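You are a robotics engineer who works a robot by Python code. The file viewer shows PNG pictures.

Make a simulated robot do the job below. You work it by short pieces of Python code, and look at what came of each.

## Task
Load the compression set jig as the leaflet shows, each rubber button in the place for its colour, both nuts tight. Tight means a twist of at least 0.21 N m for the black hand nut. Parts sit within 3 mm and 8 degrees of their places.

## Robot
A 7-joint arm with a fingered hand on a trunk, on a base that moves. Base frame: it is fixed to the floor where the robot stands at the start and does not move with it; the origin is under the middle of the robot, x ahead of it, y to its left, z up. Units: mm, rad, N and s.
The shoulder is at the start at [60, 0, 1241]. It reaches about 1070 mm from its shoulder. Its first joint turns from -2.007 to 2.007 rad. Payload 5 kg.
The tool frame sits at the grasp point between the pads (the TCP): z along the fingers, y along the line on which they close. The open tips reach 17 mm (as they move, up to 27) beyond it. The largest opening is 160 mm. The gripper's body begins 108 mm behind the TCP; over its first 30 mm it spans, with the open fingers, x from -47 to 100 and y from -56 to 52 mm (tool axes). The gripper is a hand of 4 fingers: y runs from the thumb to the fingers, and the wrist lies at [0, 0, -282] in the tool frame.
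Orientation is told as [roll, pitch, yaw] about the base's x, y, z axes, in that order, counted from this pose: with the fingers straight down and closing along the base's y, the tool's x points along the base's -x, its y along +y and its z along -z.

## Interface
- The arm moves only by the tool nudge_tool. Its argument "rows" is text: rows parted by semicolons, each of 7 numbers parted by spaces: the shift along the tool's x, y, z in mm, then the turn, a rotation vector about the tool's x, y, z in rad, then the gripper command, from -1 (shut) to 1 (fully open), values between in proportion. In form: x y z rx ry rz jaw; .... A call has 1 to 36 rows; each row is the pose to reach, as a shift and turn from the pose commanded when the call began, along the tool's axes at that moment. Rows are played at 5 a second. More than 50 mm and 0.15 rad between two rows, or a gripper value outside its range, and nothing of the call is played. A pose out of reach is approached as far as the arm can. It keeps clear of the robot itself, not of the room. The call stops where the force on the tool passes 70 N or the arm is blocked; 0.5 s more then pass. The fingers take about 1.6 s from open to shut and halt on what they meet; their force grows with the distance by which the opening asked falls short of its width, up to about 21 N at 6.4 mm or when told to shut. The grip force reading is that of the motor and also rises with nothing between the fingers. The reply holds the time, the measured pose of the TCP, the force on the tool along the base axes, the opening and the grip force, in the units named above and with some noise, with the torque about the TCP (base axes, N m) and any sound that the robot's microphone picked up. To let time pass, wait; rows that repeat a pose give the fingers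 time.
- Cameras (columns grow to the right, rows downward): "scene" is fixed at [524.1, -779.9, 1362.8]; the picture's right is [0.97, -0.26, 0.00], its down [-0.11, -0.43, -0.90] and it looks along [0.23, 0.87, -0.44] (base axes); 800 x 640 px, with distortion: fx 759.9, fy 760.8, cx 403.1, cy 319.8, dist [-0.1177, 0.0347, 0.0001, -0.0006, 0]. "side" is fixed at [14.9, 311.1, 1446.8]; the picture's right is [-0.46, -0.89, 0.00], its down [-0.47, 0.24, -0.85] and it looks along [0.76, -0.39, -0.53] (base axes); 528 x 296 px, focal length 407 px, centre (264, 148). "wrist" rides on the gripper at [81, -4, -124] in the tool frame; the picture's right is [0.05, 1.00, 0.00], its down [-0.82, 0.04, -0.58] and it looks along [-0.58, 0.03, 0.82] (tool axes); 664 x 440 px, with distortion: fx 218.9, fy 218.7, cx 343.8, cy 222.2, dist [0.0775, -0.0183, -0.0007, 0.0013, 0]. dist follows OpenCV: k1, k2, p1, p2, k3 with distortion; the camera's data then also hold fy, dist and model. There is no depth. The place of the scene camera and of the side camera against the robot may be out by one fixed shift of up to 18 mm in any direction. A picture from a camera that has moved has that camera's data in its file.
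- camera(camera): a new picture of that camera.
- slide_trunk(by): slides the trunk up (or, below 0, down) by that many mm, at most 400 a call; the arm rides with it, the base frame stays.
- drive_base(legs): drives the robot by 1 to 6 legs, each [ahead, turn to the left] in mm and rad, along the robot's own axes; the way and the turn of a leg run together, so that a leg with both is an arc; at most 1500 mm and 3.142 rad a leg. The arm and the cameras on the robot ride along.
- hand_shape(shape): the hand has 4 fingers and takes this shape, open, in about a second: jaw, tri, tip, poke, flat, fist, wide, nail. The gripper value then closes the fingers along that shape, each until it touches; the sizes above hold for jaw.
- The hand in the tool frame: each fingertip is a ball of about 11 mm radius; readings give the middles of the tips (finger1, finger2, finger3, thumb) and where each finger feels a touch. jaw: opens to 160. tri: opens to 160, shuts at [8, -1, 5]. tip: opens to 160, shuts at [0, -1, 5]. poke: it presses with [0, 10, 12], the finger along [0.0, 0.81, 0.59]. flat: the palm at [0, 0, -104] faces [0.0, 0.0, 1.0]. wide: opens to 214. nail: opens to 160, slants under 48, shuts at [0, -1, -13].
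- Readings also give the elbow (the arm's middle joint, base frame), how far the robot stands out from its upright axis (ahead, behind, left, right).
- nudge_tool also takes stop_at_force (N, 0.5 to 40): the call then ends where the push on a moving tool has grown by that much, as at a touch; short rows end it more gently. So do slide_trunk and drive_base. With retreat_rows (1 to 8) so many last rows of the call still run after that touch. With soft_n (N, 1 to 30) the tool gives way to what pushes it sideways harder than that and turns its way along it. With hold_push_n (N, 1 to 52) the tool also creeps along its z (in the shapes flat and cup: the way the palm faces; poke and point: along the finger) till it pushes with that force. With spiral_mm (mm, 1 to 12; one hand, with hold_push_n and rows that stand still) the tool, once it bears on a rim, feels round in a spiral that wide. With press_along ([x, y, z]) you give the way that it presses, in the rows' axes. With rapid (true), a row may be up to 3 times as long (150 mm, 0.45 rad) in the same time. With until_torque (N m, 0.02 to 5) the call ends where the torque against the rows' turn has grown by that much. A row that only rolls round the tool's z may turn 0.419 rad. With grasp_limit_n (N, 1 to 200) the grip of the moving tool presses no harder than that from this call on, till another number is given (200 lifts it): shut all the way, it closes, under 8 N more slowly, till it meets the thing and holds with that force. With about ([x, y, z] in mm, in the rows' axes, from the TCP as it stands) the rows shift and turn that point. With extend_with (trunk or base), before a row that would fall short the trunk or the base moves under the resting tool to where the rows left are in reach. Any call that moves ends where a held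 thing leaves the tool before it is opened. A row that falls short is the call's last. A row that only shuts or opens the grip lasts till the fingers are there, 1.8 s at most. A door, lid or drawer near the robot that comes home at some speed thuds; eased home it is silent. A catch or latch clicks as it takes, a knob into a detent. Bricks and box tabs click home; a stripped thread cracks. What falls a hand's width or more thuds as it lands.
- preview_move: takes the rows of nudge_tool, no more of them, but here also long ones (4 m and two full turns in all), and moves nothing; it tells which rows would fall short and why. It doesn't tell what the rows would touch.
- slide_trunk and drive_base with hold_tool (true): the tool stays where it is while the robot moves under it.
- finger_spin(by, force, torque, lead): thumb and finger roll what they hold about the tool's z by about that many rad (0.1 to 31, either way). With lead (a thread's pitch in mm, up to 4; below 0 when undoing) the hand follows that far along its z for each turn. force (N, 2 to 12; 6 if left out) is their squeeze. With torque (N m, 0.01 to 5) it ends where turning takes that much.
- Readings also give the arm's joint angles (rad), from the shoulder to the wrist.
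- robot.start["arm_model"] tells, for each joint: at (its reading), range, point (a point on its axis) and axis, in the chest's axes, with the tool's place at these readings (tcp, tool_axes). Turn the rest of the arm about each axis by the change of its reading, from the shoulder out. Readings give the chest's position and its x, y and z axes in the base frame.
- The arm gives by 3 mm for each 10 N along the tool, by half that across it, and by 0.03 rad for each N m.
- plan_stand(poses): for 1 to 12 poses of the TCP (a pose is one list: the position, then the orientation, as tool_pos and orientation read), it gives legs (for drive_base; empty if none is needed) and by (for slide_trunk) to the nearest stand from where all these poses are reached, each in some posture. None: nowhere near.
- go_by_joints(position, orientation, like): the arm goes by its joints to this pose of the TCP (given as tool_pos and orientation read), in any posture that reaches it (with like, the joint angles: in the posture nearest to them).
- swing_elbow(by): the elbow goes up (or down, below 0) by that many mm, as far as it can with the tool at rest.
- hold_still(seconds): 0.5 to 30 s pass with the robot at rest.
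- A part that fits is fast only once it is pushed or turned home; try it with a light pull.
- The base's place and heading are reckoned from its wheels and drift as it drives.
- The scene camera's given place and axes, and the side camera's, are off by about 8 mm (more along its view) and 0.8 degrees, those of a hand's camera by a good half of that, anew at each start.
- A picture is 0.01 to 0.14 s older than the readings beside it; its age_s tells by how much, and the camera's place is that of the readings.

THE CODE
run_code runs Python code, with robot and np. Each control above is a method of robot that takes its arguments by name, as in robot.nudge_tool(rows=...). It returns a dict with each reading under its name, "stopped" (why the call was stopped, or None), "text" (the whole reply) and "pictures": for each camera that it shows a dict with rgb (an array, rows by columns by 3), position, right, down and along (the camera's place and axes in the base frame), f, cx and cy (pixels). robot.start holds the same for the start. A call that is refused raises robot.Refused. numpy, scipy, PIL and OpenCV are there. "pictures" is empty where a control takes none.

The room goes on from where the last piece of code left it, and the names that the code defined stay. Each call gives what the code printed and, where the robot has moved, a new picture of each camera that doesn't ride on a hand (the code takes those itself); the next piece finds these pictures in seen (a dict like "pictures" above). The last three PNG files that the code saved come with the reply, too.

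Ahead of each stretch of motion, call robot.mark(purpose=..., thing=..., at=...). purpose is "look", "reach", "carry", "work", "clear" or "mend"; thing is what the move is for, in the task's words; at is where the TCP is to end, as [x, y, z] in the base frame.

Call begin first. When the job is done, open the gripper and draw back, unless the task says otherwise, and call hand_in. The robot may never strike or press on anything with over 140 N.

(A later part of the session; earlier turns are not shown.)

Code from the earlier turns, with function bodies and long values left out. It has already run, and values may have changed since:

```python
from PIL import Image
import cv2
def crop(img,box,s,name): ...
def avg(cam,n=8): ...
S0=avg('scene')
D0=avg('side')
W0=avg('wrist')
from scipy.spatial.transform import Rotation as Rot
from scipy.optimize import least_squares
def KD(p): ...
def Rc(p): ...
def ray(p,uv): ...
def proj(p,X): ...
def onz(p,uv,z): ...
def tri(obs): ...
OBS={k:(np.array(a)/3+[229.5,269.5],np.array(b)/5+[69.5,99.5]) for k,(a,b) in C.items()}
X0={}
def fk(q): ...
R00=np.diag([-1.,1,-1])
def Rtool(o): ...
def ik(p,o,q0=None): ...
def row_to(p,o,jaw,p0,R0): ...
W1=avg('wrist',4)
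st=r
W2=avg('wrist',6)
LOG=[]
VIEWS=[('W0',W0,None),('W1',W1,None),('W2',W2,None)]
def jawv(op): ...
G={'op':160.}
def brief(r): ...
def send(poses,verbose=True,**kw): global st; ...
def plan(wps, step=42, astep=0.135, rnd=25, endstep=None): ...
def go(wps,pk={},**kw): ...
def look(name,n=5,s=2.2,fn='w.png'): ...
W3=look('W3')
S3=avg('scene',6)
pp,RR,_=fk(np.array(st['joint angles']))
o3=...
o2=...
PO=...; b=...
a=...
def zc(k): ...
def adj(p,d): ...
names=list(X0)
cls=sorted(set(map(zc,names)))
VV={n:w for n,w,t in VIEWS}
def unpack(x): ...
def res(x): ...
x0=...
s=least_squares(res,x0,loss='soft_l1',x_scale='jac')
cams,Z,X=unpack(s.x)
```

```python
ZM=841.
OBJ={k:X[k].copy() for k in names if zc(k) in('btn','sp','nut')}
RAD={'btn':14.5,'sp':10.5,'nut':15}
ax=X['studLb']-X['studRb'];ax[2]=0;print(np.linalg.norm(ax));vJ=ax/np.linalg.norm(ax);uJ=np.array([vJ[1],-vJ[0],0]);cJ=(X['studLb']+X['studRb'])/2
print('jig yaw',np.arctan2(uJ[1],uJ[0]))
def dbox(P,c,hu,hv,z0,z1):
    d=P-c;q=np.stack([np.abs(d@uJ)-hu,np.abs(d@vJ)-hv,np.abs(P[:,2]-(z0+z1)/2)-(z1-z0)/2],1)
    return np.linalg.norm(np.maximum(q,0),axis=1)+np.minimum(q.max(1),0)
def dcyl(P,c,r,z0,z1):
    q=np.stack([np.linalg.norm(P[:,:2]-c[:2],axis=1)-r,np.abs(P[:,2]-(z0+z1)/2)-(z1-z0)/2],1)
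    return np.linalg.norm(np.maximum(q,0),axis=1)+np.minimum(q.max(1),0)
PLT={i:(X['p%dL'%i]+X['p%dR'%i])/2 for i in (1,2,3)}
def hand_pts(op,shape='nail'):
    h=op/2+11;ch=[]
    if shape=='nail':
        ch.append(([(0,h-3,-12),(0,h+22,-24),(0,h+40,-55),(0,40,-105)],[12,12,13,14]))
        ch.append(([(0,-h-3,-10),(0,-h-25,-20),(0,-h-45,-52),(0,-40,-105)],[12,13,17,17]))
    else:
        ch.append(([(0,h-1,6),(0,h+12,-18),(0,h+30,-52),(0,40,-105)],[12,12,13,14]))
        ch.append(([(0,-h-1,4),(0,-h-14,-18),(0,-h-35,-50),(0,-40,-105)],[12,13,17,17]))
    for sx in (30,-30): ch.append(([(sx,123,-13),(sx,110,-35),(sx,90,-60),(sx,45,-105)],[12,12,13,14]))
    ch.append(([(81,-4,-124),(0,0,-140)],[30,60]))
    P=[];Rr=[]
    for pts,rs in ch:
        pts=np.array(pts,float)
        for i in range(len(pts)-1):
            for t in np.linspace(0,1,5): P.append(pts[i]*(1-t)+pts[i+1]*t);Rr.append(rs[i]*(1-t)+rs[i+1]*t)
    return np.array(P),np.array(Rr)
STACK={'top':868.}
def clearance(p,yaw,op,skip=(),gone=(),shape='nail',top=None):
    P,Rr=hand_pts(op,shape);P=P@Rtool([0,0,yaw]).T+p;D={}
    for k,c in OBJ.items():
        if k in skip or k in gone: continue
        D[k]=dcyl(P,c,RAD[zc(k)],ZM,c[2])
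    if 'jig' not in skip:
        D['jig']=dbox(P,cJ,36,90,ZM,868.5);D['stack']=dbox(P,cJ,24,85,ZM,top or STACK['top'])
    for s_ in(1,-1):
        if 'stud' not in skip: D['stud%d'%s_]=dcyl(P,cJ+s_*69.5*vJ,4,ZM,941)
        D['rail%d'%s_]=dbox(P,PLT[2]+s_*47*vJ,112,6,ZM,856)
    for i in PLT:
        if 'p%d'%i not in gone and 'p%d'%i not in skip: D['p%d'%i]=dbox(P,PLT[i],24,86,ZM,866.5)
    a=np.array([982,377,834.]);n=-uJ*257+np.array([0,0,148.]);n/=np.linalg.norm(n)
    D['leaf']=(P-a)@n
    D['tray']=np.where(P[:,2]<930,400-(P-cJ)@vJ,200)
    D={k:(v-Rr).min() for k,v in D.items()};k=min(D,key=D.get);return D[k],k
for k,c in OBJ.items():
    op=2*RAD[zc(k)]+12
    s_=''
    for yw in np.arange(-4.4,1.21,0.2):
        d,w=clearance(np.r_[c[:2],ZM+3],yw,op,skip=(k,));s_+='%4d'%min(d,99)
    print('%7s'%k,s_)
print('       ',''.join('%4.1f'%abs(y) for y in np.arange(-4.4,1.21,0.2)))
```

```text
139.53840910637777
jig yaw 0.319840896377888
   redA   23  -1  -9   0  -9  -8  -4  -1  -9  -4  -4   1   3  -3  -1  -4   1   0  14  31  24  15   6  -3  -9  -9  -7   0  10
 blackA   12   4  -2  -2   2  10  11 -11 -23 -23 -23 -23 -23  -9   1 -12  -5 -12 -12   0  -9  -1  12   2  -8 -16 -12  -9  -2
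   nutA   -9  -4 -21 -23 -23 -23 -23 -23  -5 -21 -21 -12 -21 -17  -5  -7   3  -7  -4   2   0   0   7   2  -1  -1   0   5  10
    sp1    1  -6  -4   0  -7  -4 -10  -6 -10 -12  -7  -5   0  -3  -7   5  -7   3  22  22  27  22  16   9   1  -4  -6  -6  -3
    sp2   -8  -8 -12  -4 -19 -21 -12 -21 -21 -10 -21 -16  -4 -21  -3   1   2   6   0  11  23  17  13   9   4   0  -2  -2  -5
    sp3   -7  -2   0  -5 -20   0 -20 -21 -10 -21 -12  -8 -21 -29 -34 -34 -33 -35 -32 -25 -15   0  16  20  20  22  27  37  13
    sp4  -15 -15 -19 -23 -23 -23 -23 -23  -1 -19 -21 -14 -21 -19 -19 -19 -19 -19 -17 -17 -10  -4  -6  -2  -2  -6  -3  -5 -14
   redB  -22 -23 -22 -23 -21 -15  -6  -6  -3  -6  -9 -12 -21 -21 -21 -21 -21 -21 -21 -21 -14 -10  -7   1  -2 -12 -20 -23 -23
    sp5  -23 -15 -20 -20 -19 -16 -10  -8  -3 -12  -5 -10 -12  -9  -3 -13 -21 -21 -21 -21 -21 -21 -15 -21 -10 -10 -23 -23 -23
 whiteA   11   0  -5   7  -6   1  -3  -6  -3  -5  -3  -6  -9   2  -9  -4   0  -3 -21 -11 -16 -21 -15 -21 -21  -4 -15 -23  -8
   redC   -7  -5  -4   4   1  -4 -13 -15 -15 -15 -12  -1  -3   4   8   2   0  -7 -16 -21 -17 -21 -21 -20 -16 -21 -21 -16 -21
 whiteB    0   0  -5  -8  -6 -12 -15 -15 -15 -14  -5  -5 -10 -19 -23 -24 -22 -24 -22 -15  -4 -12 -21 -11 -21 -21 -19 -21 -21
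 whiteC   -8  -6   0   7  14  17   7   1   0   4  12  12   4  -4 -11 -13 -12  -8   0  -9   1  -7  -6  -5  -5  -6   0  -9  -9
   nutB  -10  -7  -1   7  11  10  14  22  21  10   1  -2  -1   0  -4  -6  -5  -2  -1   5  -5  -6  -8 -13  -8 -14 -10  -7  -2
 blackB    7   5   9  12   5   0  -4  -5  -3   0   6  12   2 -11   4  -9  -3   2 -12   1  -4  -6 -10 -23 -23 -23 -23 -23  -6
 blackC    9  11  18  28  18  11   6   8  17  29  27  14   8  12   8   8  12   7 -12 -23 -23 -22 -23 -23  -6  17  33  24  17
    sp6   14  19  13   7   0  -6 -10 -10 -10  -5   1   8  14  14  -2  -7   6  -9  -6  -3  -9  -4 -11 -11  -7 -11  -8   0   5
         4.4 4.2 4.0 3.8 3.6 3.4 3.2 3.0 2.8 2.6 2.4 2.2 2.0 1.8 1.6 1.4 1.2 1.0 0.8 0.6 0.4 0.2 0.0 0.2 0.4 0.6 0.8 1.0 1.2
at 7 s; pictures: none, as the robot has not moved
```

```python
import time
from scipy.ndimage import map_coordinates,gaussian_filter
def projf(p,Xs):
    Xs=np.atleast_2d(Xs);R=np.array([p['right'],p['down'],p['along']]);c=(Xs-p['position'])@R.T
    x=c[:,0]/c[:,2];y=c[:,1]/c[:,2];k1,k2,p1,p2,k3=p.get('dist',np.zeros(5));r2=x*x+y*y;g=1+k1*r2+k2*r2*r2
    return np.stack([p['f']*(x*g+2*p1*x*y+p2*(r2+2*x*x))+p['cx'],p.get('fy',p['f'])*(y*g+p1*(r2+2*y*y)+2*p2*x*y)+p['cy']],1)
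def edge_find(p,uv,nr,rng=2.0):
    if 'fl' not in p: p['fl']=[gaussian_filter(p['rgb'][...,c].astype(float),0.5) for c in range(3)]
    t=np.arange(-rng-0.5,rng+0.51,0.125);Q=uv[:,None,:]+t[None,:,None]*nr[:,None,:]
    V=np.stack([map_coordinates(f,[Q[...,1],Q[...,0]],order=1,mode='nearest') for f in p['fl']],-1)
    g=np.linalg.norm(V[:,8:]-V[:,:-8],axis=-1);tt=t[4:-4]
    i=np.argmax(g*np.exp(-0.5*(tt/(rng*1.2))**2),1);gm=g[np.arange(len(g)),i]
    w=np.clip(g-0.6*gm[:,None],0,None)*(np.abs(tt[None]-tt[i][:,None])<1.3)
    off=(w*tt).sum(1)/(w.sum(1)+1e-9)
    H_,W_=p['rgb'].shape[:2]
    ok=(gm>12)&(i>0)&(i<len(tt)-1)&(uv[:,0]>2)&(uv[:,0]<W_-3)&(uv[:,1]>2)&(uv[:,1]<H_-3)
    return off,ok
def circ(c,r,z,th): return np.stack([c[0]+r*np.cos(th),c[1]+r*np.sin(th),np.full(len(th),z)],1)
def sil_angles(p,c,n=14):
    a=np.arctan2(c[1]-p['position'][1],c[0]-p['position'][0])
    return a+np.linspace(-1.5,1.5,n),a+np.pi+np.linspace(-1.35,1.35,n)
def cyl_pts(c,r,z0,z1,ang,e=0):
    return np.r_[circ(c,r,z1,ang[0]+e),circ(c,r,z0,ang[1]+e)]
def normals(p,A,B):
    uv=projf(p,A);t=projf(p,B)-uv;t/=np.linalg.norm(t,axis=1)[:,None]+1e-12
    return uv,np.stack([t[:,1],-t[:,0]],1)
def draw(p,ptsets,box,s,fn):
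    im=cv2.resize(np.ascontiguousarray(p['rgb'][box[1]:box[3],box[0]:box[2]]),None,fx=s,fy=s,interpolation=cv2.INTER_CUBIC)
    for Xs in ptsets:
        for u in (projf(p,Xs)-box[:2]+0.5)*s-0.5:
            if np.all(np.abs(u)<1e4): cv2.circle(im,(int(round(u[0])),int(round(u[1]))),1,(255,0,255),-1)
    if fn: Image.fromarray(im).save(fn)
    return im
cS=cams['S']
for k,c in OBJ.items():
    q=np.array([c[0],c[1],RAD[zc(k)],c[2]-ZM])
    for it in range(4):
        ang=sil_angles(cS,q,24);uv,nr=normals(cS,cyl_pts(q,q[2],ZM,ZM+q[3],ang),cyl_pts(q,q[2],ZM,ZM+q[3],ang,0.01))
        off,ok=edge_find(cS,uv,nr);tg=uv+off[:,None]*nr
        s_=least_squares(lambda q:((projf(cS,cyl_pts(q,q[2],ZM,ZM+q[3],ang))-tg)*nr).sum(1)[ok],q,loss='soft_l1',f_scale=0.3);q=s_.x
    print(k,q.round(2),ok.sum(),np.std(s_.fun).round(2))
crop(S0['rgb'],(460,400,660,520),7,'a.png');crop(S0['rgb'],(310,305,460,455),8,'b.png')
```

```text
redA [691.1  230.16  14.04  11.84] 48 0.12
blackA [614.29 124.21  14.15  11.7 ] 48 0.1
nutA [724.38 170.81  15.15  16.83] 47 0.27
sp1 [795.57 256.46   9.61   8.94] 45 0.33
sp2 [834.94 224.01   9.54   9.66] 48 0.18
sp3 [927.98 273.95   9.11  10.6 ] 48 0.08
sp4 [758.1   75.14  10.76   8.52] 47 0.4
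redB [797.1   20.14  13.91  12.56] 48 0.13
sp5 [827.73 -56.75   9.87   5.71] 45 0.67
whiteA [ 861.86 -106.79   14.51   10.44] 45 0.37
redC [955.65 -60.09  13.87  12.45] 48 0.09
whiteB [1018.65  -29.67   14.51   10.56] 48 0.3
whiteC [ 979.4  -135.35   14.43   10.73] 48 0.34
nutB [ 924.43 -150.1    15.06   16.09] 42 0.39
blackB [ 783.41 -148.06   14.39   11.3 ] 48 0.09
blackC [ 696.05 -177.34   14.27   11.51] 48 0.1
sp6 [ 788.78 -196.66    9.7     9.38] 47 0.34
at 7 s; pictures: a.png, b.png
```

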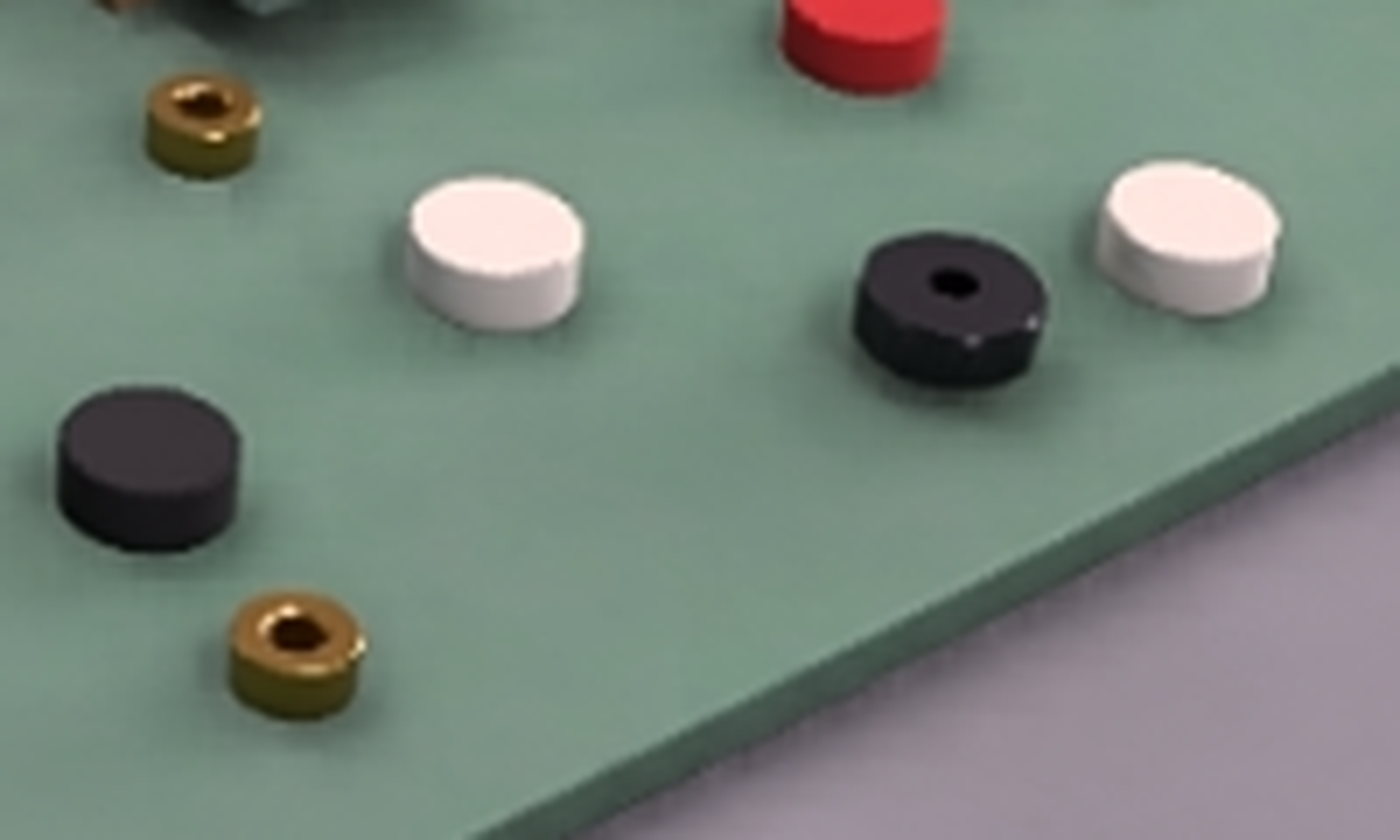

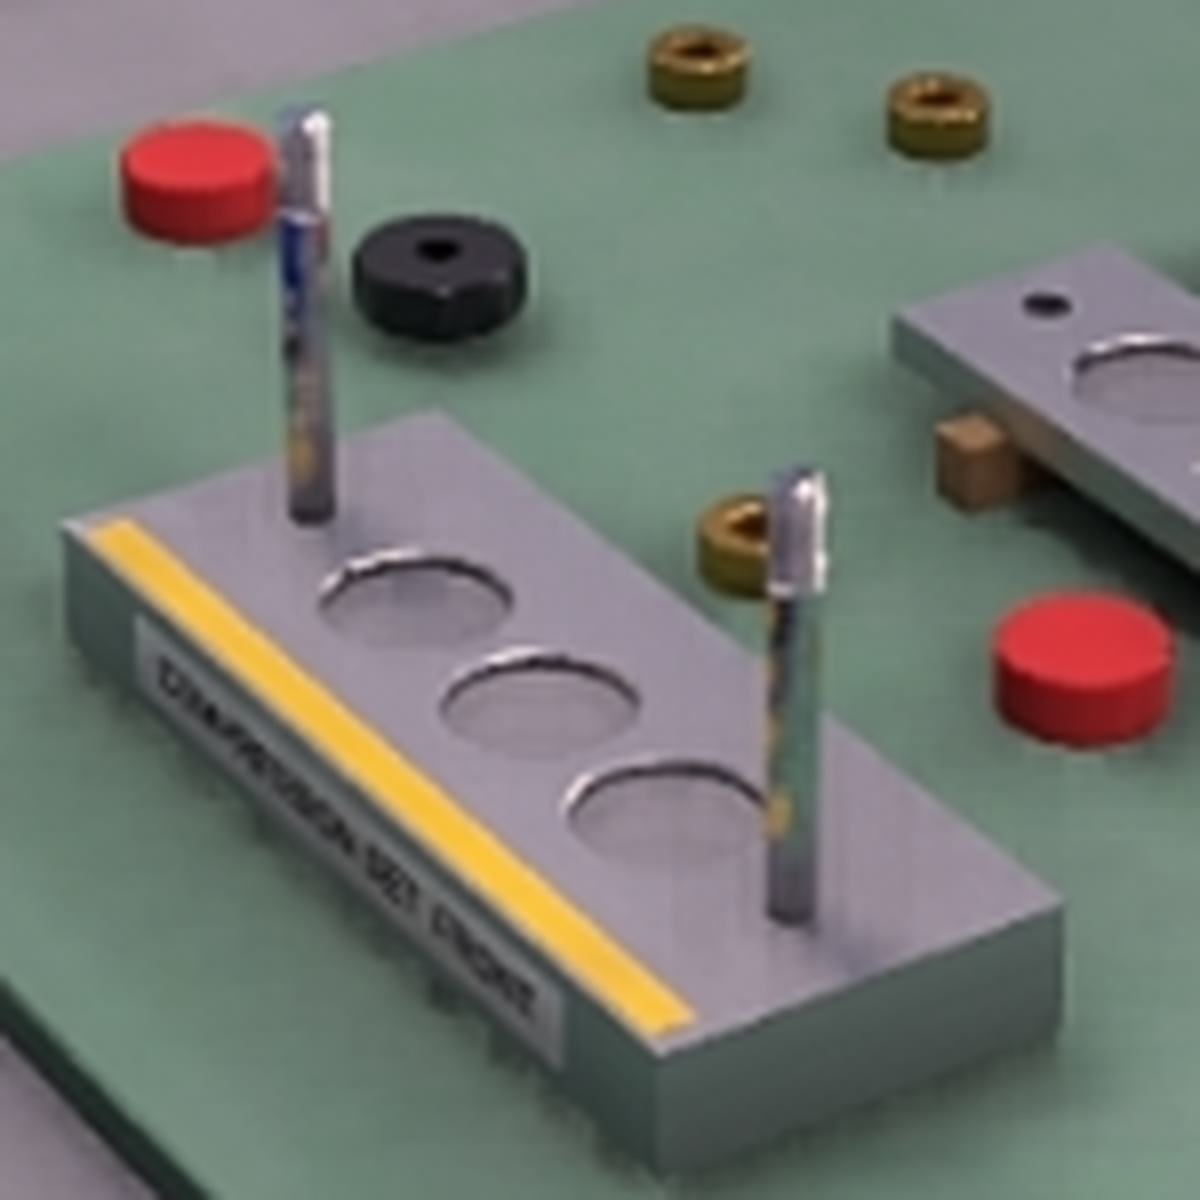

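```python
def ty(yaw): return Rtool([0,0,yaw])[:,1]
def tx(yaw): return Rtool([0,0,yaw])[:,0]
yw=-0.65
tgt=np.array([690.8,226.5,0])+3*ty(yw)
robot.mark(purpose='reach',thing='red rubber button',at=[tgt[0],tgt[1],845])
go([([688,200,985],-0.75,42),([tgt[0],tgt[1],885],yw,42)],pk=dict(rnd=50))
W4=look('W4');R=Rtool(st['orientation']);print(R.T@(W4['position']-st['tool_pos']),tgt)
```

```text
t 9.7 pos [694.5, 227.8, 886.5] ori [0.004, -0.002, -0.648] F [0.1, -0.1, 0.0] T [0.08, 0.04, 0.05] open 41.2 ff 0.0 stop None
   tips [[31.0, 125.0, -15.0], [0.2, 32.2, -11.8], [-30.1, 124.4, -15.1], [0.3, -33.8, -13.9]]
   > joints allow a turn about the tool's z of: [5.236, -3.142]
[  83.106   -4.53  -126.386] [692.616 228.888   0.   ]
at 10 s; pictures: scene, side, w.png
```

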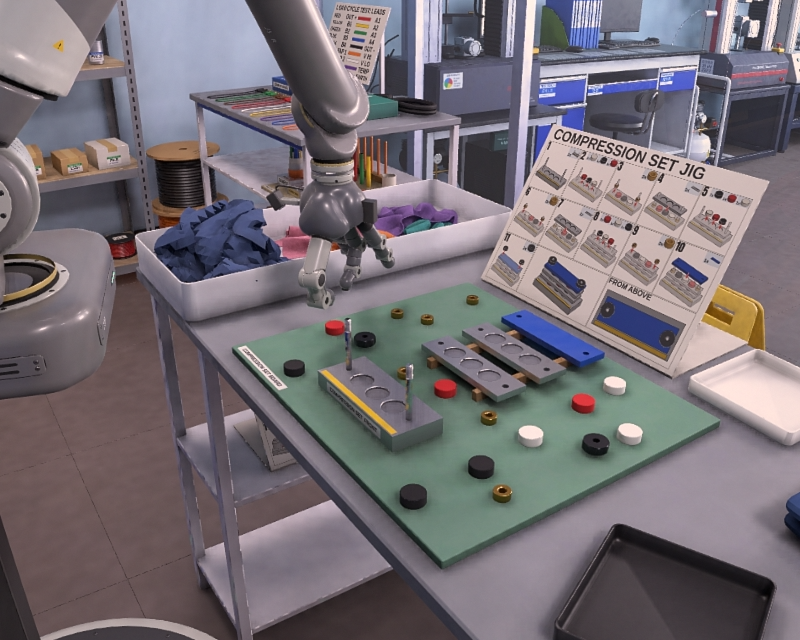

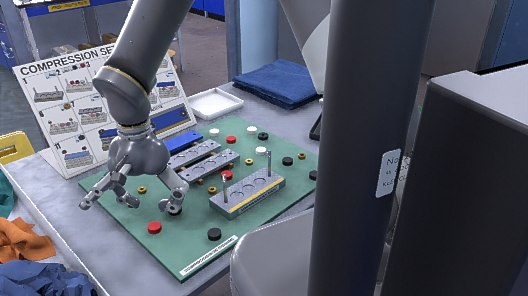

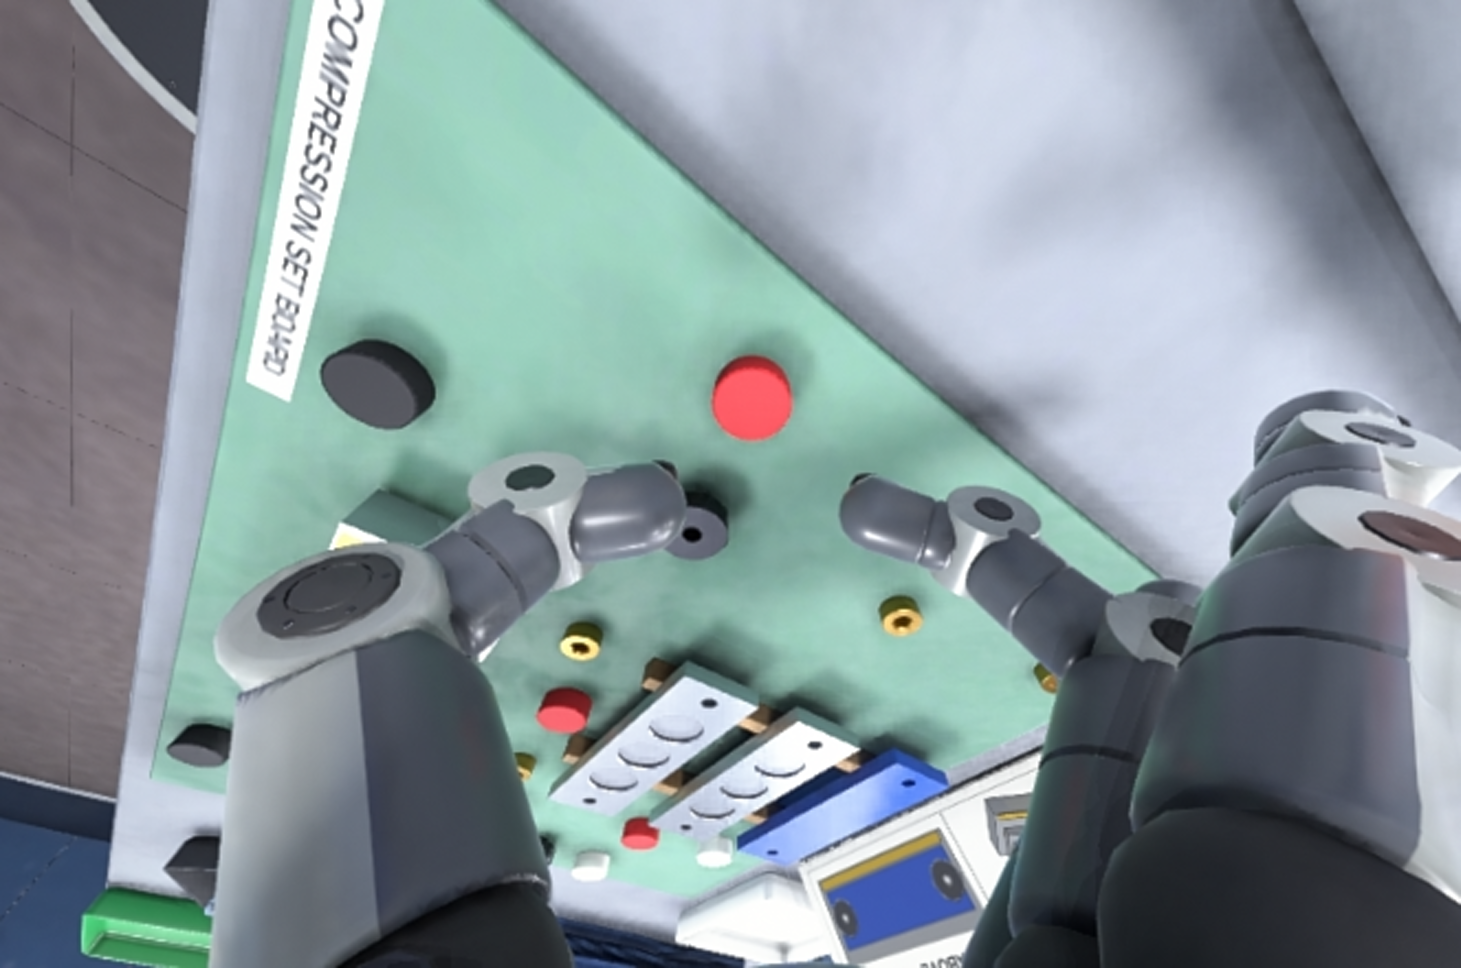

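```python
PAR={};SIG={}
def addp(k,v,s): PAR[k]=np.atleast_1d(np.array(v,float));SIG[k]=(np.atleast_1d(np.array(v,float)).copy(),np.broadcast_to(np.array(s,float),PAR[k].shape).copy())
addp('S',np.zeros(6),[12]*3+[.012]*3);addp('D',np.zeros(6),[12]*3+[.012]*3);addp('W',np.zeros(6),[3]*3+[.006]*3)
PAR['S'],PAR['D'],PAR['W']=s.x[:18].reshape(3,6).copy()
addp('zm',842.5,30);addp('hj',25.7,2);addp('hp',23.7,2);addp('btn',[14.3,12.5],[.3,.2]);addp('sp',[9.6,9.8],[.5,.5]);addp('nut',[15,15.7,4],[.5,1,1.5])
addp('jig',[*cJ[:2],0.32],[10,10,.1]);addp('jdim',[35.5,89],3);addp('pdim',[22.5,85],3);addp('hole',[69.4,4.7],[1,.5])
for i in PLT: addp('p%d'%i,[*PLT[i][:2],0.32],[10,10,.1])
addp('mat',[*np.mean([X[k][:2] for k in('mNL','mNR','mFL','mFR')],0),0.32,217,257],[10,10,.1,5,5])
for k,c in OBJ.items(): addp(k,c[:2],10)
def loc(pose,uvs,z):
    c,s_=np.cos(pose[2]),np.sin(pose[2]);uvs=np.atleast_2d(uvs)
    return np.stack([pose[0]+c*uvs[:,0]-s_*uvs[:,1],pose[1]+s_*uvs[:,0]+c*uvs[:,1],np.full(len(uvs),z)],1)
def rect_uv(hu,hv,e,nu=5,nv=12):
    a=np.linspace(-.85,.85,nu)+e;b=np.linspace(-.94,.94,nv)+e
    return np.r_[np.c_[a*hu,np.full(nu,hv)],np.c_[a*hu,np.full(nu,-hv)],np.c_[np.full(nv,hu),b*hv],np.c_[np.full(nv,-hu),b*hv]]
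TH10=np.linspace(0,2*np.pi,10,endpoint=False)
def feat(P,k,cp,e=0):
    zm=P['zm'][0]
    if k in OBJ:
        c=P[k];d=P[zc(k)];ang=sil_angles(cp,SIG[k][0],10)
        return cyl_pts(c,d[0],zm+(d[2] if len(d)>2 else 0),zm+d[1],ang,e)
    if k=='jig': return loc(P[k],rect_uv(*P['jdim'],e),zm+P['hj'][0])
    if k=='mat': return loc(P[k],rect_uv(*P[k][3:],e,16,16),zm)
    sd,hr=P['hole'];hh=np.c_[hr*np.cos(TH10+e),hr*np.sin(TH10+e)]
    return loc(P[k],np.r_[rect_uv(*P['pdim'],e),hh+[0,sd],hh-[0,sd]],zm+P['hp'][0])
VW={}
def addview(n,p,kind,gone=(),tool=None,op=42,shape='nail',sig=(.3,.001)):
    VW[n]=dict(p=p,kind=kind,gone=set(gone),tool=tool,op=op,shape=shape)
    if kind=='W': addp('v'+n,np.zeros(6),[sig[0]]*3+[sig[1]]*3)
def camof(P,n):
    v=VW[n];return adj(v['p'],P[v['kind']]+(P['v'+n] if v['kind']=='W' else 0))
def occl(P,n,k,Xs):
    v=VW[n];cp=camof(P,n);o=cp['position'];d=Xs-o;L=np.linalg.norm(d,axis=1);d=d/L[:,None];vis=np.ones(len(Xs),bool)
    if v['tool'] is not None:
        Hp,Hr=hand_pts(v['op'],v['shape']);Hp,Hr=Hp[:-5],Hr[:-5]
        Hp=np.r_[Hp,(Hp[1:]+Hp[:-1])[np.linalg.norm(np.diff(Hp,axis=0),axis=1)<25]/2];Hr=np.r_[Hr,np.full(len(Hp)-len(Hr),14)]
        Hp=Hp@Rtool(v['tool']['ori']).T+v['tool']['pos']-o
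        t=d@Hp.T;ds=np.sqrt(np.maximum((Hp**2).sum(1)[None]-t*t,0));vis&=~((ds<Hr[None]+4)&(t>0)&(t<L[:,None])).any(1)
    ts=np.arange(2,130,3.);Q=(Xs[:,None,:]-d[:,None,:]*ts[None,:,None]).reshape(-1,3);zm=P['zm'][0];hit=np.zeros(len(Q),bool)
    for j in OBJ:
        if j!=k and j not in v['gone']: hit|=dcyl(Q,P[j],P[zc(j)][0],zm,zm+P[zc(j)][1])<2
    for j in('p1','p2','p3'):
        if j!=k and j not in v['gone']: hit|=dbox(Q,np.r_[P[j][:2],0],*P['pdim'],zm+13,zm+P['hp'][0])<1.5
    if k!='jig': hit|=dbox(Q,np.r_[P['jig'][:2],0],*P['jdim'],zm,zm+P['hj'][0])<2
    if v.get('top'): hit|=dbox(Q,np.r_[P['jig'][:2],0],*P['pdim'],zm,v['top'])<2
    for s_ in(1,-1): hit|=dcyl(Q,cJ+s_*69.4*vJ,4,zm,zm+99)<2.5
    c=(Xs-o)@cp['along']
    return vis&~hit.reshape(len(Xs),-1).any(1)&(c/L>0.5)
FE=list(OBJ)+['jig','p1','p2','p3','mat']
def BA(views,its=(2.5,1.8,1.3),free=None,pr=True):
    global PAR
    keys=[k for k in PAR if (free is None or k in free) and (k[0]!='v' or k[1:] in views)];sz=[len(PAR[k]) for k in keys];ix=np.r_[0,np.cumsum(sz)]
    def un(x): P=dict(PAR);P.update({k:x[ix[i]:ix[i+1]] for i,k in enumerate(keys)});return P
    m0=np.concatenate([SIG[k][0] for k in keys]);s0=np.concatenate([SIG[k][1] for k in keys])
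    for rng in its:
        M={}
        for n in views:
            cp=camof(PAR,n);fs=[k for k in FE if k not in VW[n]['gone']];A=[feat(PAR,k,VW[n]['p']) for k in fs]
            vis=np.concatenate([occl(PAR,n,k,a) for k,a in zip(fs,A)]);wt=np.concatenate([np.full(len(a),0.5 if k=='mat' else 1.) for k,a in zip(fs,A)])
            uv,nr=normals(cp,np.concatenate(A),np.concatenate([feat(PAR,k,VW[n]['p'],0.01) for k in fs]))
            off,ok=edge_find(VW[n]['p'],uv,nr,rng);ok&=vis
            M[n]=(fs,ok,(uv+off[:,None]*nr)[ok],nr[ok],wt[ok])
        def rv(P,n):
            fs,ok,tg,nr,wt=M[n];return ((projf(camof(P,n),np.concatenate([feat(P,k,VW[n]['p']) for k in fs])[ok])-tg)*nr).sum(1)*wt
        def f(x):
            P=un(x);r=np.concatenate([rv(P,n) for n in views])/0.3
            r=np.sign(r)*np.sqrt(np.log1p(r*r))*0.8
            return np.r_[r,(x-m0)/s0]
        x=np.concatenate([PAR[k] for k in keys])
        so=least_squares(f,x,x_scale=s0,max_nfev=8,diff_step=None);PAR=un(so.x)
    sd=np.sqrt(np.diag(np.linalg.inv(so.jac.T@so.jac)))
    if pr:
        for n in views: r=rv(PAR,n);print(n,len(r),'mad',np.median(np.abs(r)).round(2))
        for i,k in enumerate(keys): print(k,PAR[k],'+-',sd[ix[i]:ix[i+1]].round(3))
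addview('S0',S0,'S');addview('D0',D0,'D')
for n,w,t in VIEWS[2:]: addview(n,w,'W',tool=t,op=160 if n=='W2' else 42)
t0=time.time();BA(['S0','D0','W2','W3'],its=(2.5,1.8),pr=False)
BA(['S0','D0','W2','W3','W4'],its=(4,2.5,1.5));print(time.time()-t0)
def show(n,box,s_,fn):
    cp=camof(PAR,n);draw(cp,[feat(PAR,k,cp)[occl(PAR,n,k,feat(PAR,k,cp))] for k in FE if k not in VW[n]['gone']],box,s_,fn)
show('W4',(100,120,500,420),3.6,'a.png');show('W3',(300,20,664,290),4,'b.png')
```

```text
S0 571 mad 0.1
D0 564 mad 0.15
W2 278 mad 0.12
W3 262 mad 0.11
W4 310 mad 0.11
S [-6.968  2.074 -9.169  0.002  0.007 -0.004] +- [1.133 2.613 1.726 0.001 0.001 0.001]
D [ 3.984  2.999 -8.942 -0.001 -0.004 -0.004] +- [1.641 2.644 1.986 0.001 0.001 0.001]
W [-1.92   0.527  0.723 -0.002  0.002 -0.004] +- [0.606 1.709 2.318 0.001 0.001 0.001]
zm [841.017] +- [2.847]
hj [25.058] +- [0.178]
hp [22.614] +- [0.108]
btn [14.062 12.163] +- [0.049 0.103]
sp [9.685 9.576] +- [0.065 0.149]
nut [15.038 14.655  3.959] +- [0.174 0.224 0.272]
jig [699.275   1.113   0.322] +- [0.536 0.496 0.002]
jdim [35.988 90.1  ] +- [0.091 0.161]
pdim [24.176 83.056] +- [0.06  0.123]
hole [69.952  4.166] +- [0.108 0.051]
p1 [839.846  45.005   0.323] +- [0.543 0.466 0.002]
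p2 [909.36   71.174   0.323] +- [0.573 0.485 0.002]
p3 [981.44   97.939   0.323] +- [0.627 0.534 0.002]
mat [822.203  41.93    0.321 218.895 259.762] +- [0.635 0.499 0.001 0.435 0.341]
redA [687.436 227.94 ] +- [0.66 0.59]
blackA [611.05  121.334] +- [0.623 0.559]
nutA [721.869 173.492] +- [0.647 0.559]
sp1 [792.05  254.899] +- [0.72  0.668]
sp2 [831.428 222.556] +- [0.666 0.576]
sp3 [924.566 273.555] +- [0.762 0.709]
sp4 [754.156  72.126] +- [0.564 0.489]
redB [794.568  17.997] +- [0.546 0.474]
sp5 [825.659 -59.294] +- [0.55  0.475]
whiteA [ 858.978 -110.583] +- [0.578 0.489]
redC [953.546 -61.709] +- [0.594 0.488]
whiteB [1015.235  -33.083] +- [0.664 0.536]
whiteC [ 977.153 -138.251] +- [0.664 0.519]
nutB [ 923.947 -150.214] +- [0.612 0.503]
blackB [ 781.419 -151.319] +- [0.538 0.476]
blackC [ 694.315 -180.908] +- [0.545 0.505]
sp6 [ 787.291 -199.414] +- [0.553 0.493]
vW2 [-0.087 -0.062  0.063  0.     0.     0.   ] +- [0.296 0.286 0.274 0.001 0.001 0.001]
vW3 [-0.045 -0.167  0.224 -0.    -0.    -0.   ] +- [0.293 0.279 0.252 0.001 0.001 0.001]
vW4 [ 0.113  0.235 -0.28  -0.     0.    -0.   ] +- [0.291 0.284 0.256 0.001 0.001 0.001]
71.80841636657715
at 10 s; pictures: a.png, b.png
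```

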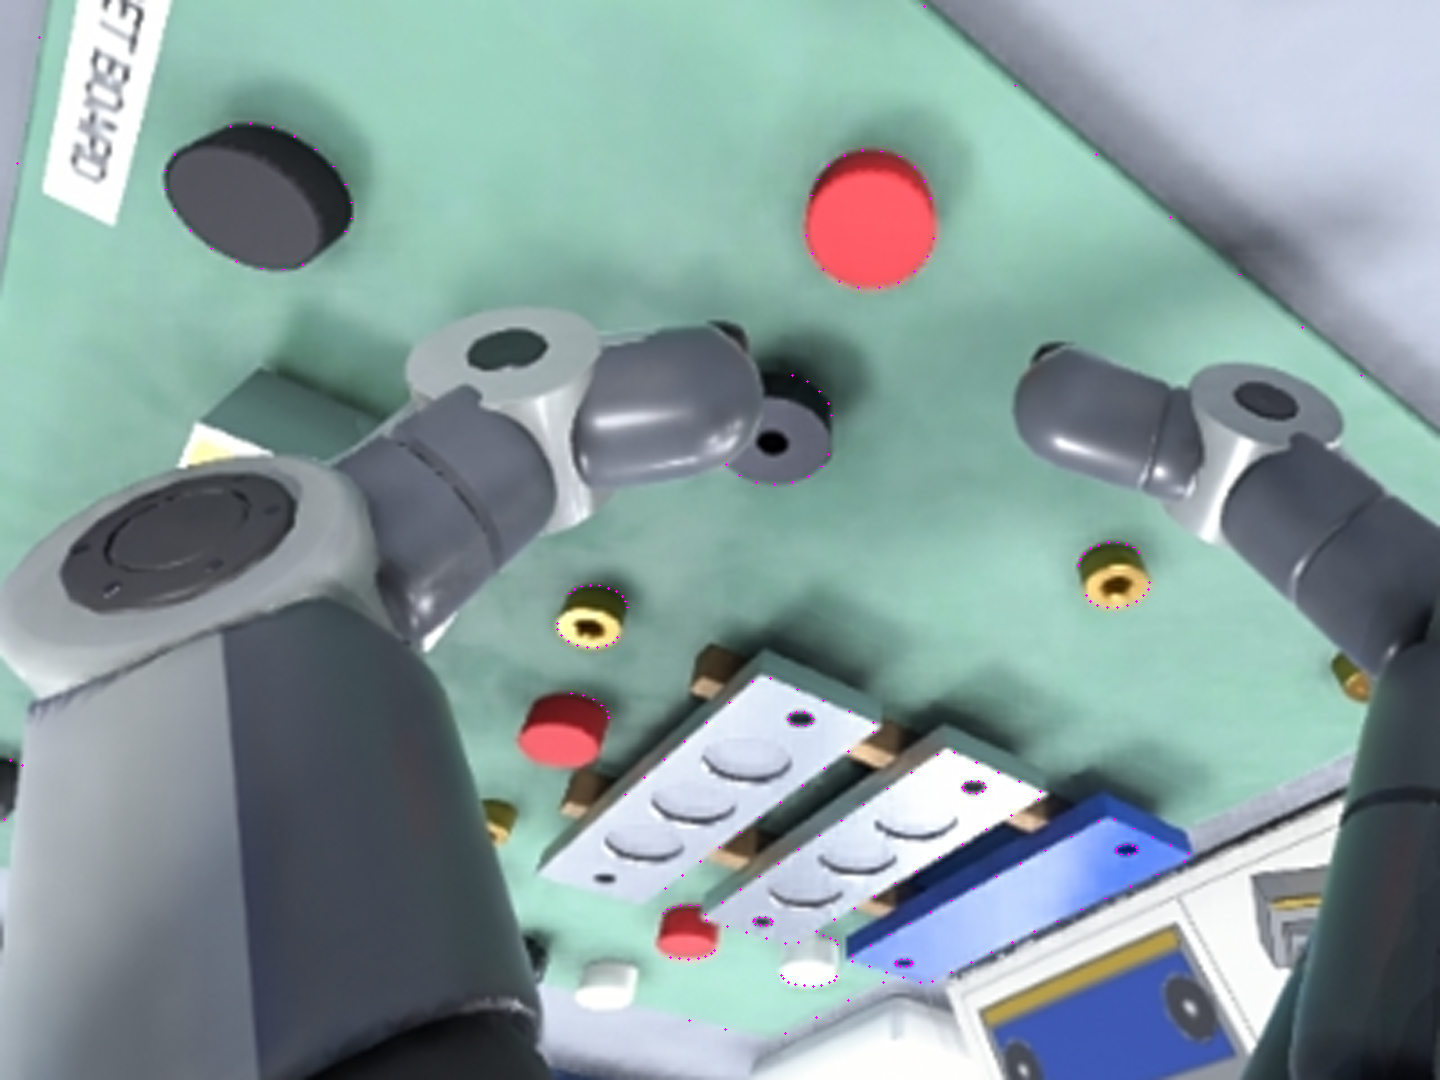

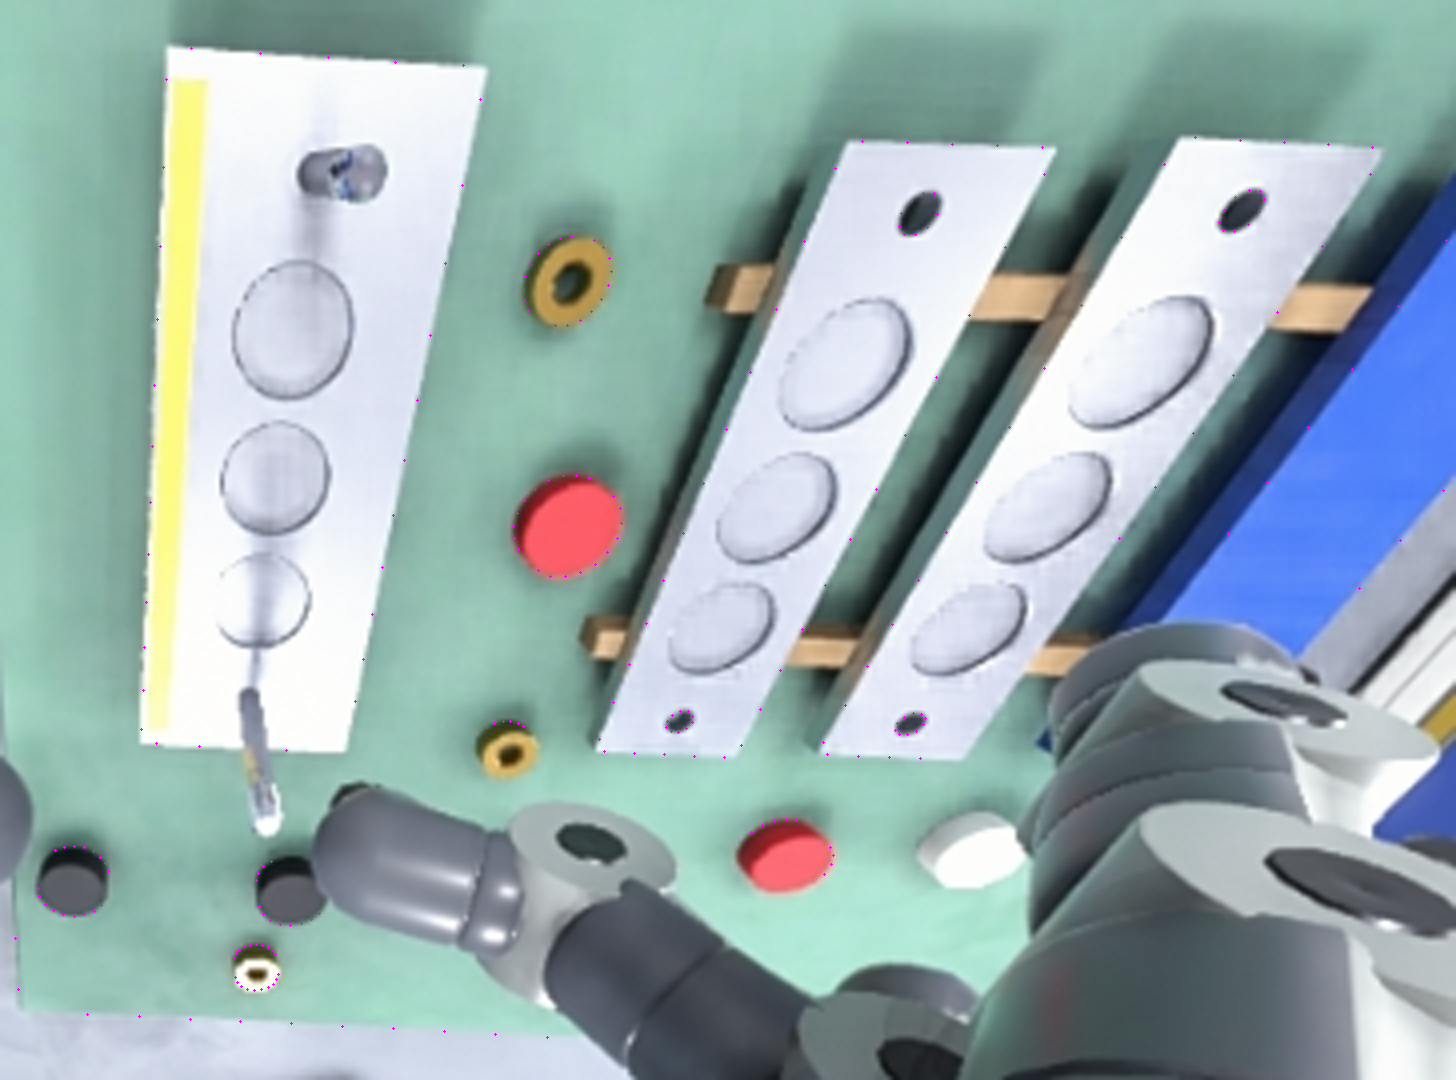

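```python
ms=[(W0,robot.start['tool_pos'],robot.start['orientation'])]+[(w,t['pos'],t['ori']) for n,w,t in VIEWS[2:]]
MR=Rot.from_matrix([Rtool(o).T@Rc(w).T for w,p,o in ms]).mean().as_matrix()
MT=np.mean([(Rc(w).T@MR.T).T@(w['position']-p) for w,p,o in ms],0);print(MT,[((Rc(w).T@MR.T).T@(w['position']-p)).round(1) for w,p,o in ms])
def toolpose(w):
    R=Rc(w).T@MR.T;return w['position']-R@MT,R
CUR={}
def sync():
    w=robot.camera(camera='wrist')['pictures']['wrist'];p,R=toolpose(w);o=Rot.from_matrix(R@R00.T).as_euler('xyz')
    if 'o' in CUR: o[2]+=2*np.pi*np.round((CUR['yt']-o[2])/(2*np.pi))
    CUR.update(p=p,R=R,o=o);return w
sync();CUR['yt']=CUR['o'][2];print(CUR)
def send(poses,verbose=True,**kw):
    global st
    rows=';'.join(row_to(p,o,jawv(op),CUR['p'],CUR['R']) for p,o,op in poses)
    r=robot.nudge_tool(rows=rows,**kw); st=r; G['op']=poses[-1][2];CUR['yt']=poses[-1][1][2];sync()
    LOG.append((r,CUR['p'].copy(),CUR['R'].copy(),poses[-1]))
    if verbose: brief(r);print('   cam pose',CUR['p'].round(1),CUR['o'].round(4),'err',(CUR['p']-poses[-1][0]).round(1))
    return r
def plan(wps,step=42,astep=0.135,rnd=25):
    P=[np.r_[CUR['p'],CUR['o'],G['op']]]
    for p,o,op in wps:
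        o=[0,0,o] if np.isscalar(o) else list(o); P.append(np.r_[p,o,op])
    P=np.array(P,float);pts=[P[0]]
    for i in range(1,len(P)-1):
        a,b,c=P[i-1],P[i],P[i+1]
        la=max(np.linalg.norm((b-a)[:3]),1e-6);lc=max(np.linalg.norm((c-b)[:3]),1e-6)
        A=b+(a-b)*min(rnd/la,0.5);Cc=b+(c-b)*min(rnd/lc,0.5)
        for t in np.linspace(0,1,9): pts.append((1-t)**2*A+2*t*(1-t)*b+t*t*Cc)
    pts.append(P[-1]);pts=np.array(pts);d=np.diff(pts,axis=0)
    s=np.r_[0,np.cumsum(np.maximum(np.maximum(np.linalg.norm(d[:,:3],axis=1)/step,np.linalg.norm(d[:,3:6],axis=1)/astep),1e-6))]
    L=s[-1];n=int(np.ceil(L+1.2)) if L>1.2 else int(np.ceil(L))
    w=np.ones(n)
    if n>=3: w[0]=0.5;w[-1]=0.3
    u=np.cumsum(w)/w.sum()*L
    out=np.array([np.interp(u,s,pts[:,j]) for j in range(7)]).T
    return [(o[:3],o[3:6],o[6]) for o in out]
def look(name,n=5,s=2.2,fn='w.png',box=None):
    w=avg('wrist',n);VIEWS.append((name,w,dict(pos=CUR['p'].copy(),ori=CUR['o'].copy())))
    if fn: crop(w['rgb'],box or (0,0,664,440),s,fn)
    return w
def line(pa,pb,o,op,step):
    pa=np.array(pa,float);pb=np.array(pb,float);n=max(1,int(np.ceil(np.linalg.norm(pb-pa)/step)));o=np.array([0,0,o] if np.isscalar(o) else o,float)
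    return [(pa+(pb-pa)*(i+1)/n,o,op) for i in range(n)]
c=np.r_[PAR['redA'],0]+0.8*ty(yw)
send(line(CUR['p'],c+[0,0,862],yw,42,8)+line(c+[0,0,862],c+[0,0,835],yw,42,3),stop_at_force=2.5)
w=look('W5',box=(200,130,500,330),s=4.5)
```

```text
[  82.428   -3.946 -126.647] [array([  83.3,   -4.1, -126.3]), array([  81.2,   -2.4, -126.1]), array([  82.1,   -4.6, -127.7]), array([  83.1,   -4.7, -126.4])]
{'p': array([693.553, 227.621, 886.249]), 'R': array([[-0.797,  0.604,  0.004],
       [ 0.604,  0.797,  0.001],
       [-0.002,  0.003, -1.   ]]), 'o': array([ 0.003, -0.002, -0.648]), 'yt': np.float64(-0.6484004526496867)}
t 12.8 pos [689.4, 230.5, 834.3] ori [0.004, 0.0, -0.648] F [-0.2, 1.0, 0.6] T [0.01, 0.04, 0.03] open 41.2 ff 0.0 stop None
   tips [[31.0, 125.0, -15.0], [0.2, 32.2, -11.8], [-30.1, 124.4, -15.1], [0.3, -33.8, -13.9]]
   > joints allow a turn about the tool's z of: [5.061, -3.142]
   cam pose [688.9 229.7 833.1] [ 0.004 -0.002 -0.649] err [ 1.   1.1 -1.9]
at 13 s; pictures: scene, side, w.png
```

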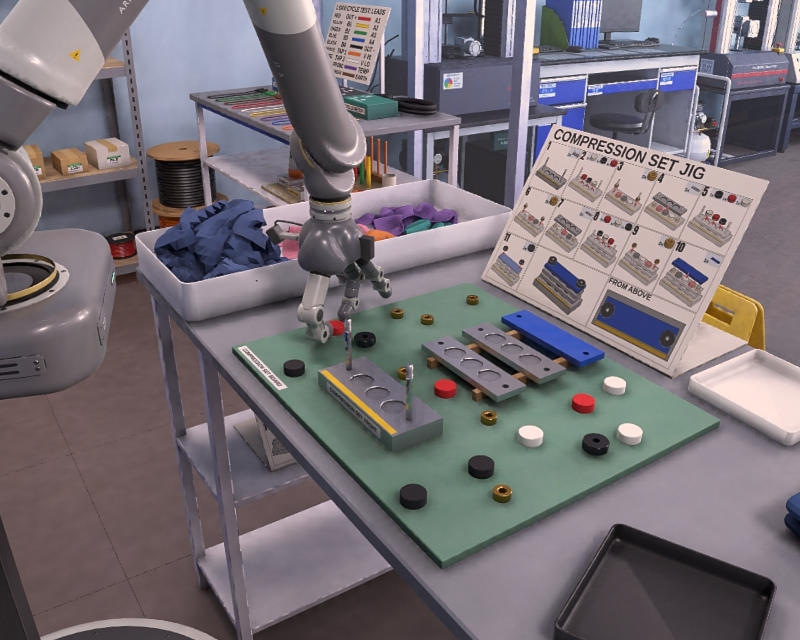

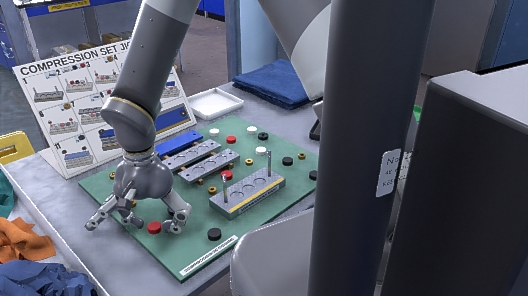

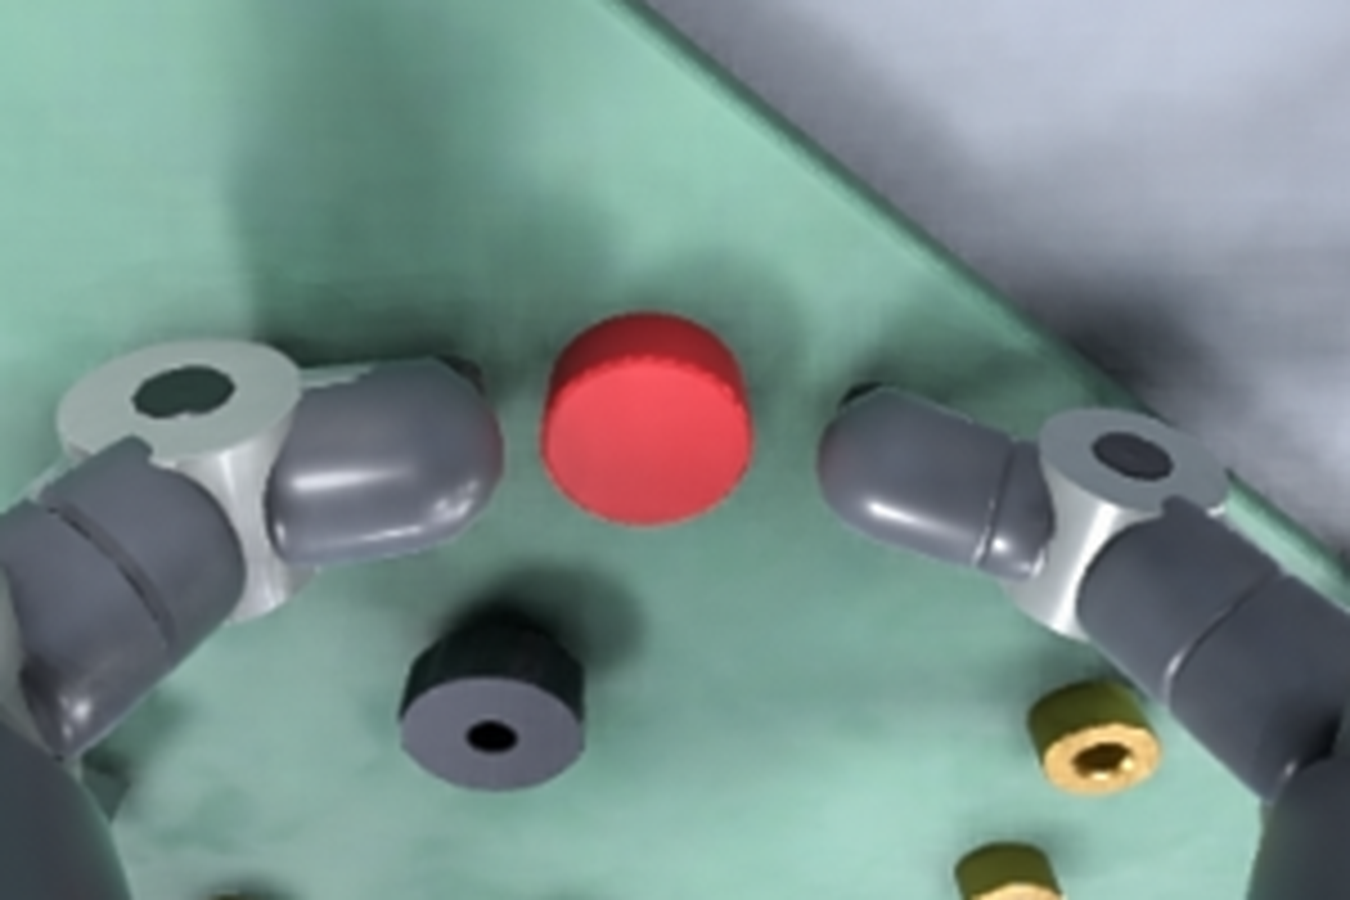

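```python
c2=CUR['p']-1.7*ty(yw)
send(line(CUR['p'],c2-[0,0,1],yw,42,2)+line(c2-[0,0,1],c2-[0,0,11],yw,42,1.25),stop_at_force=2.0)
w=look('W6',box=(200,130,500,330),s=4.5)
S=avg('scene',6);crop(S['rgb'],(285,270,405,360),10,'a.png')
```

```text
t 14.5 pos [688.7, 227.8, 831.3] ori [-0.006, 0.005, -0.648] F [-0.5, 0.4, 2.3] T [0.02, -0.02, -0.03] open 41.2 ff 0.1 stop stopped in row 6: the force on the tool changed by as much as was asked; the commanded pose now lies on the row's line, as far along as the tool got
   tips [[31.0, 125.0, -15.0], [-0.1, 30.7, -12.2], [-30.1, 124.4, -15.1], [0.3, -33.8, -13.9]]
   > touch: [-, [-1.7, 24.4, -0.3], -, -]
   > joints allow a turn about the tool's z of: [5.061, -3.142]
   > stopped in row 6: the force on the tool changed by as much as was asked; the commanded pose now lies on the row's line, as far along as the tool got
   cam pose [687.1 228.  829.7] [-0.005  0.002 -0.648] err [-0.8 -0.4  7.6]
at 14 s; pictures: scene, side, w.png, a.png
```

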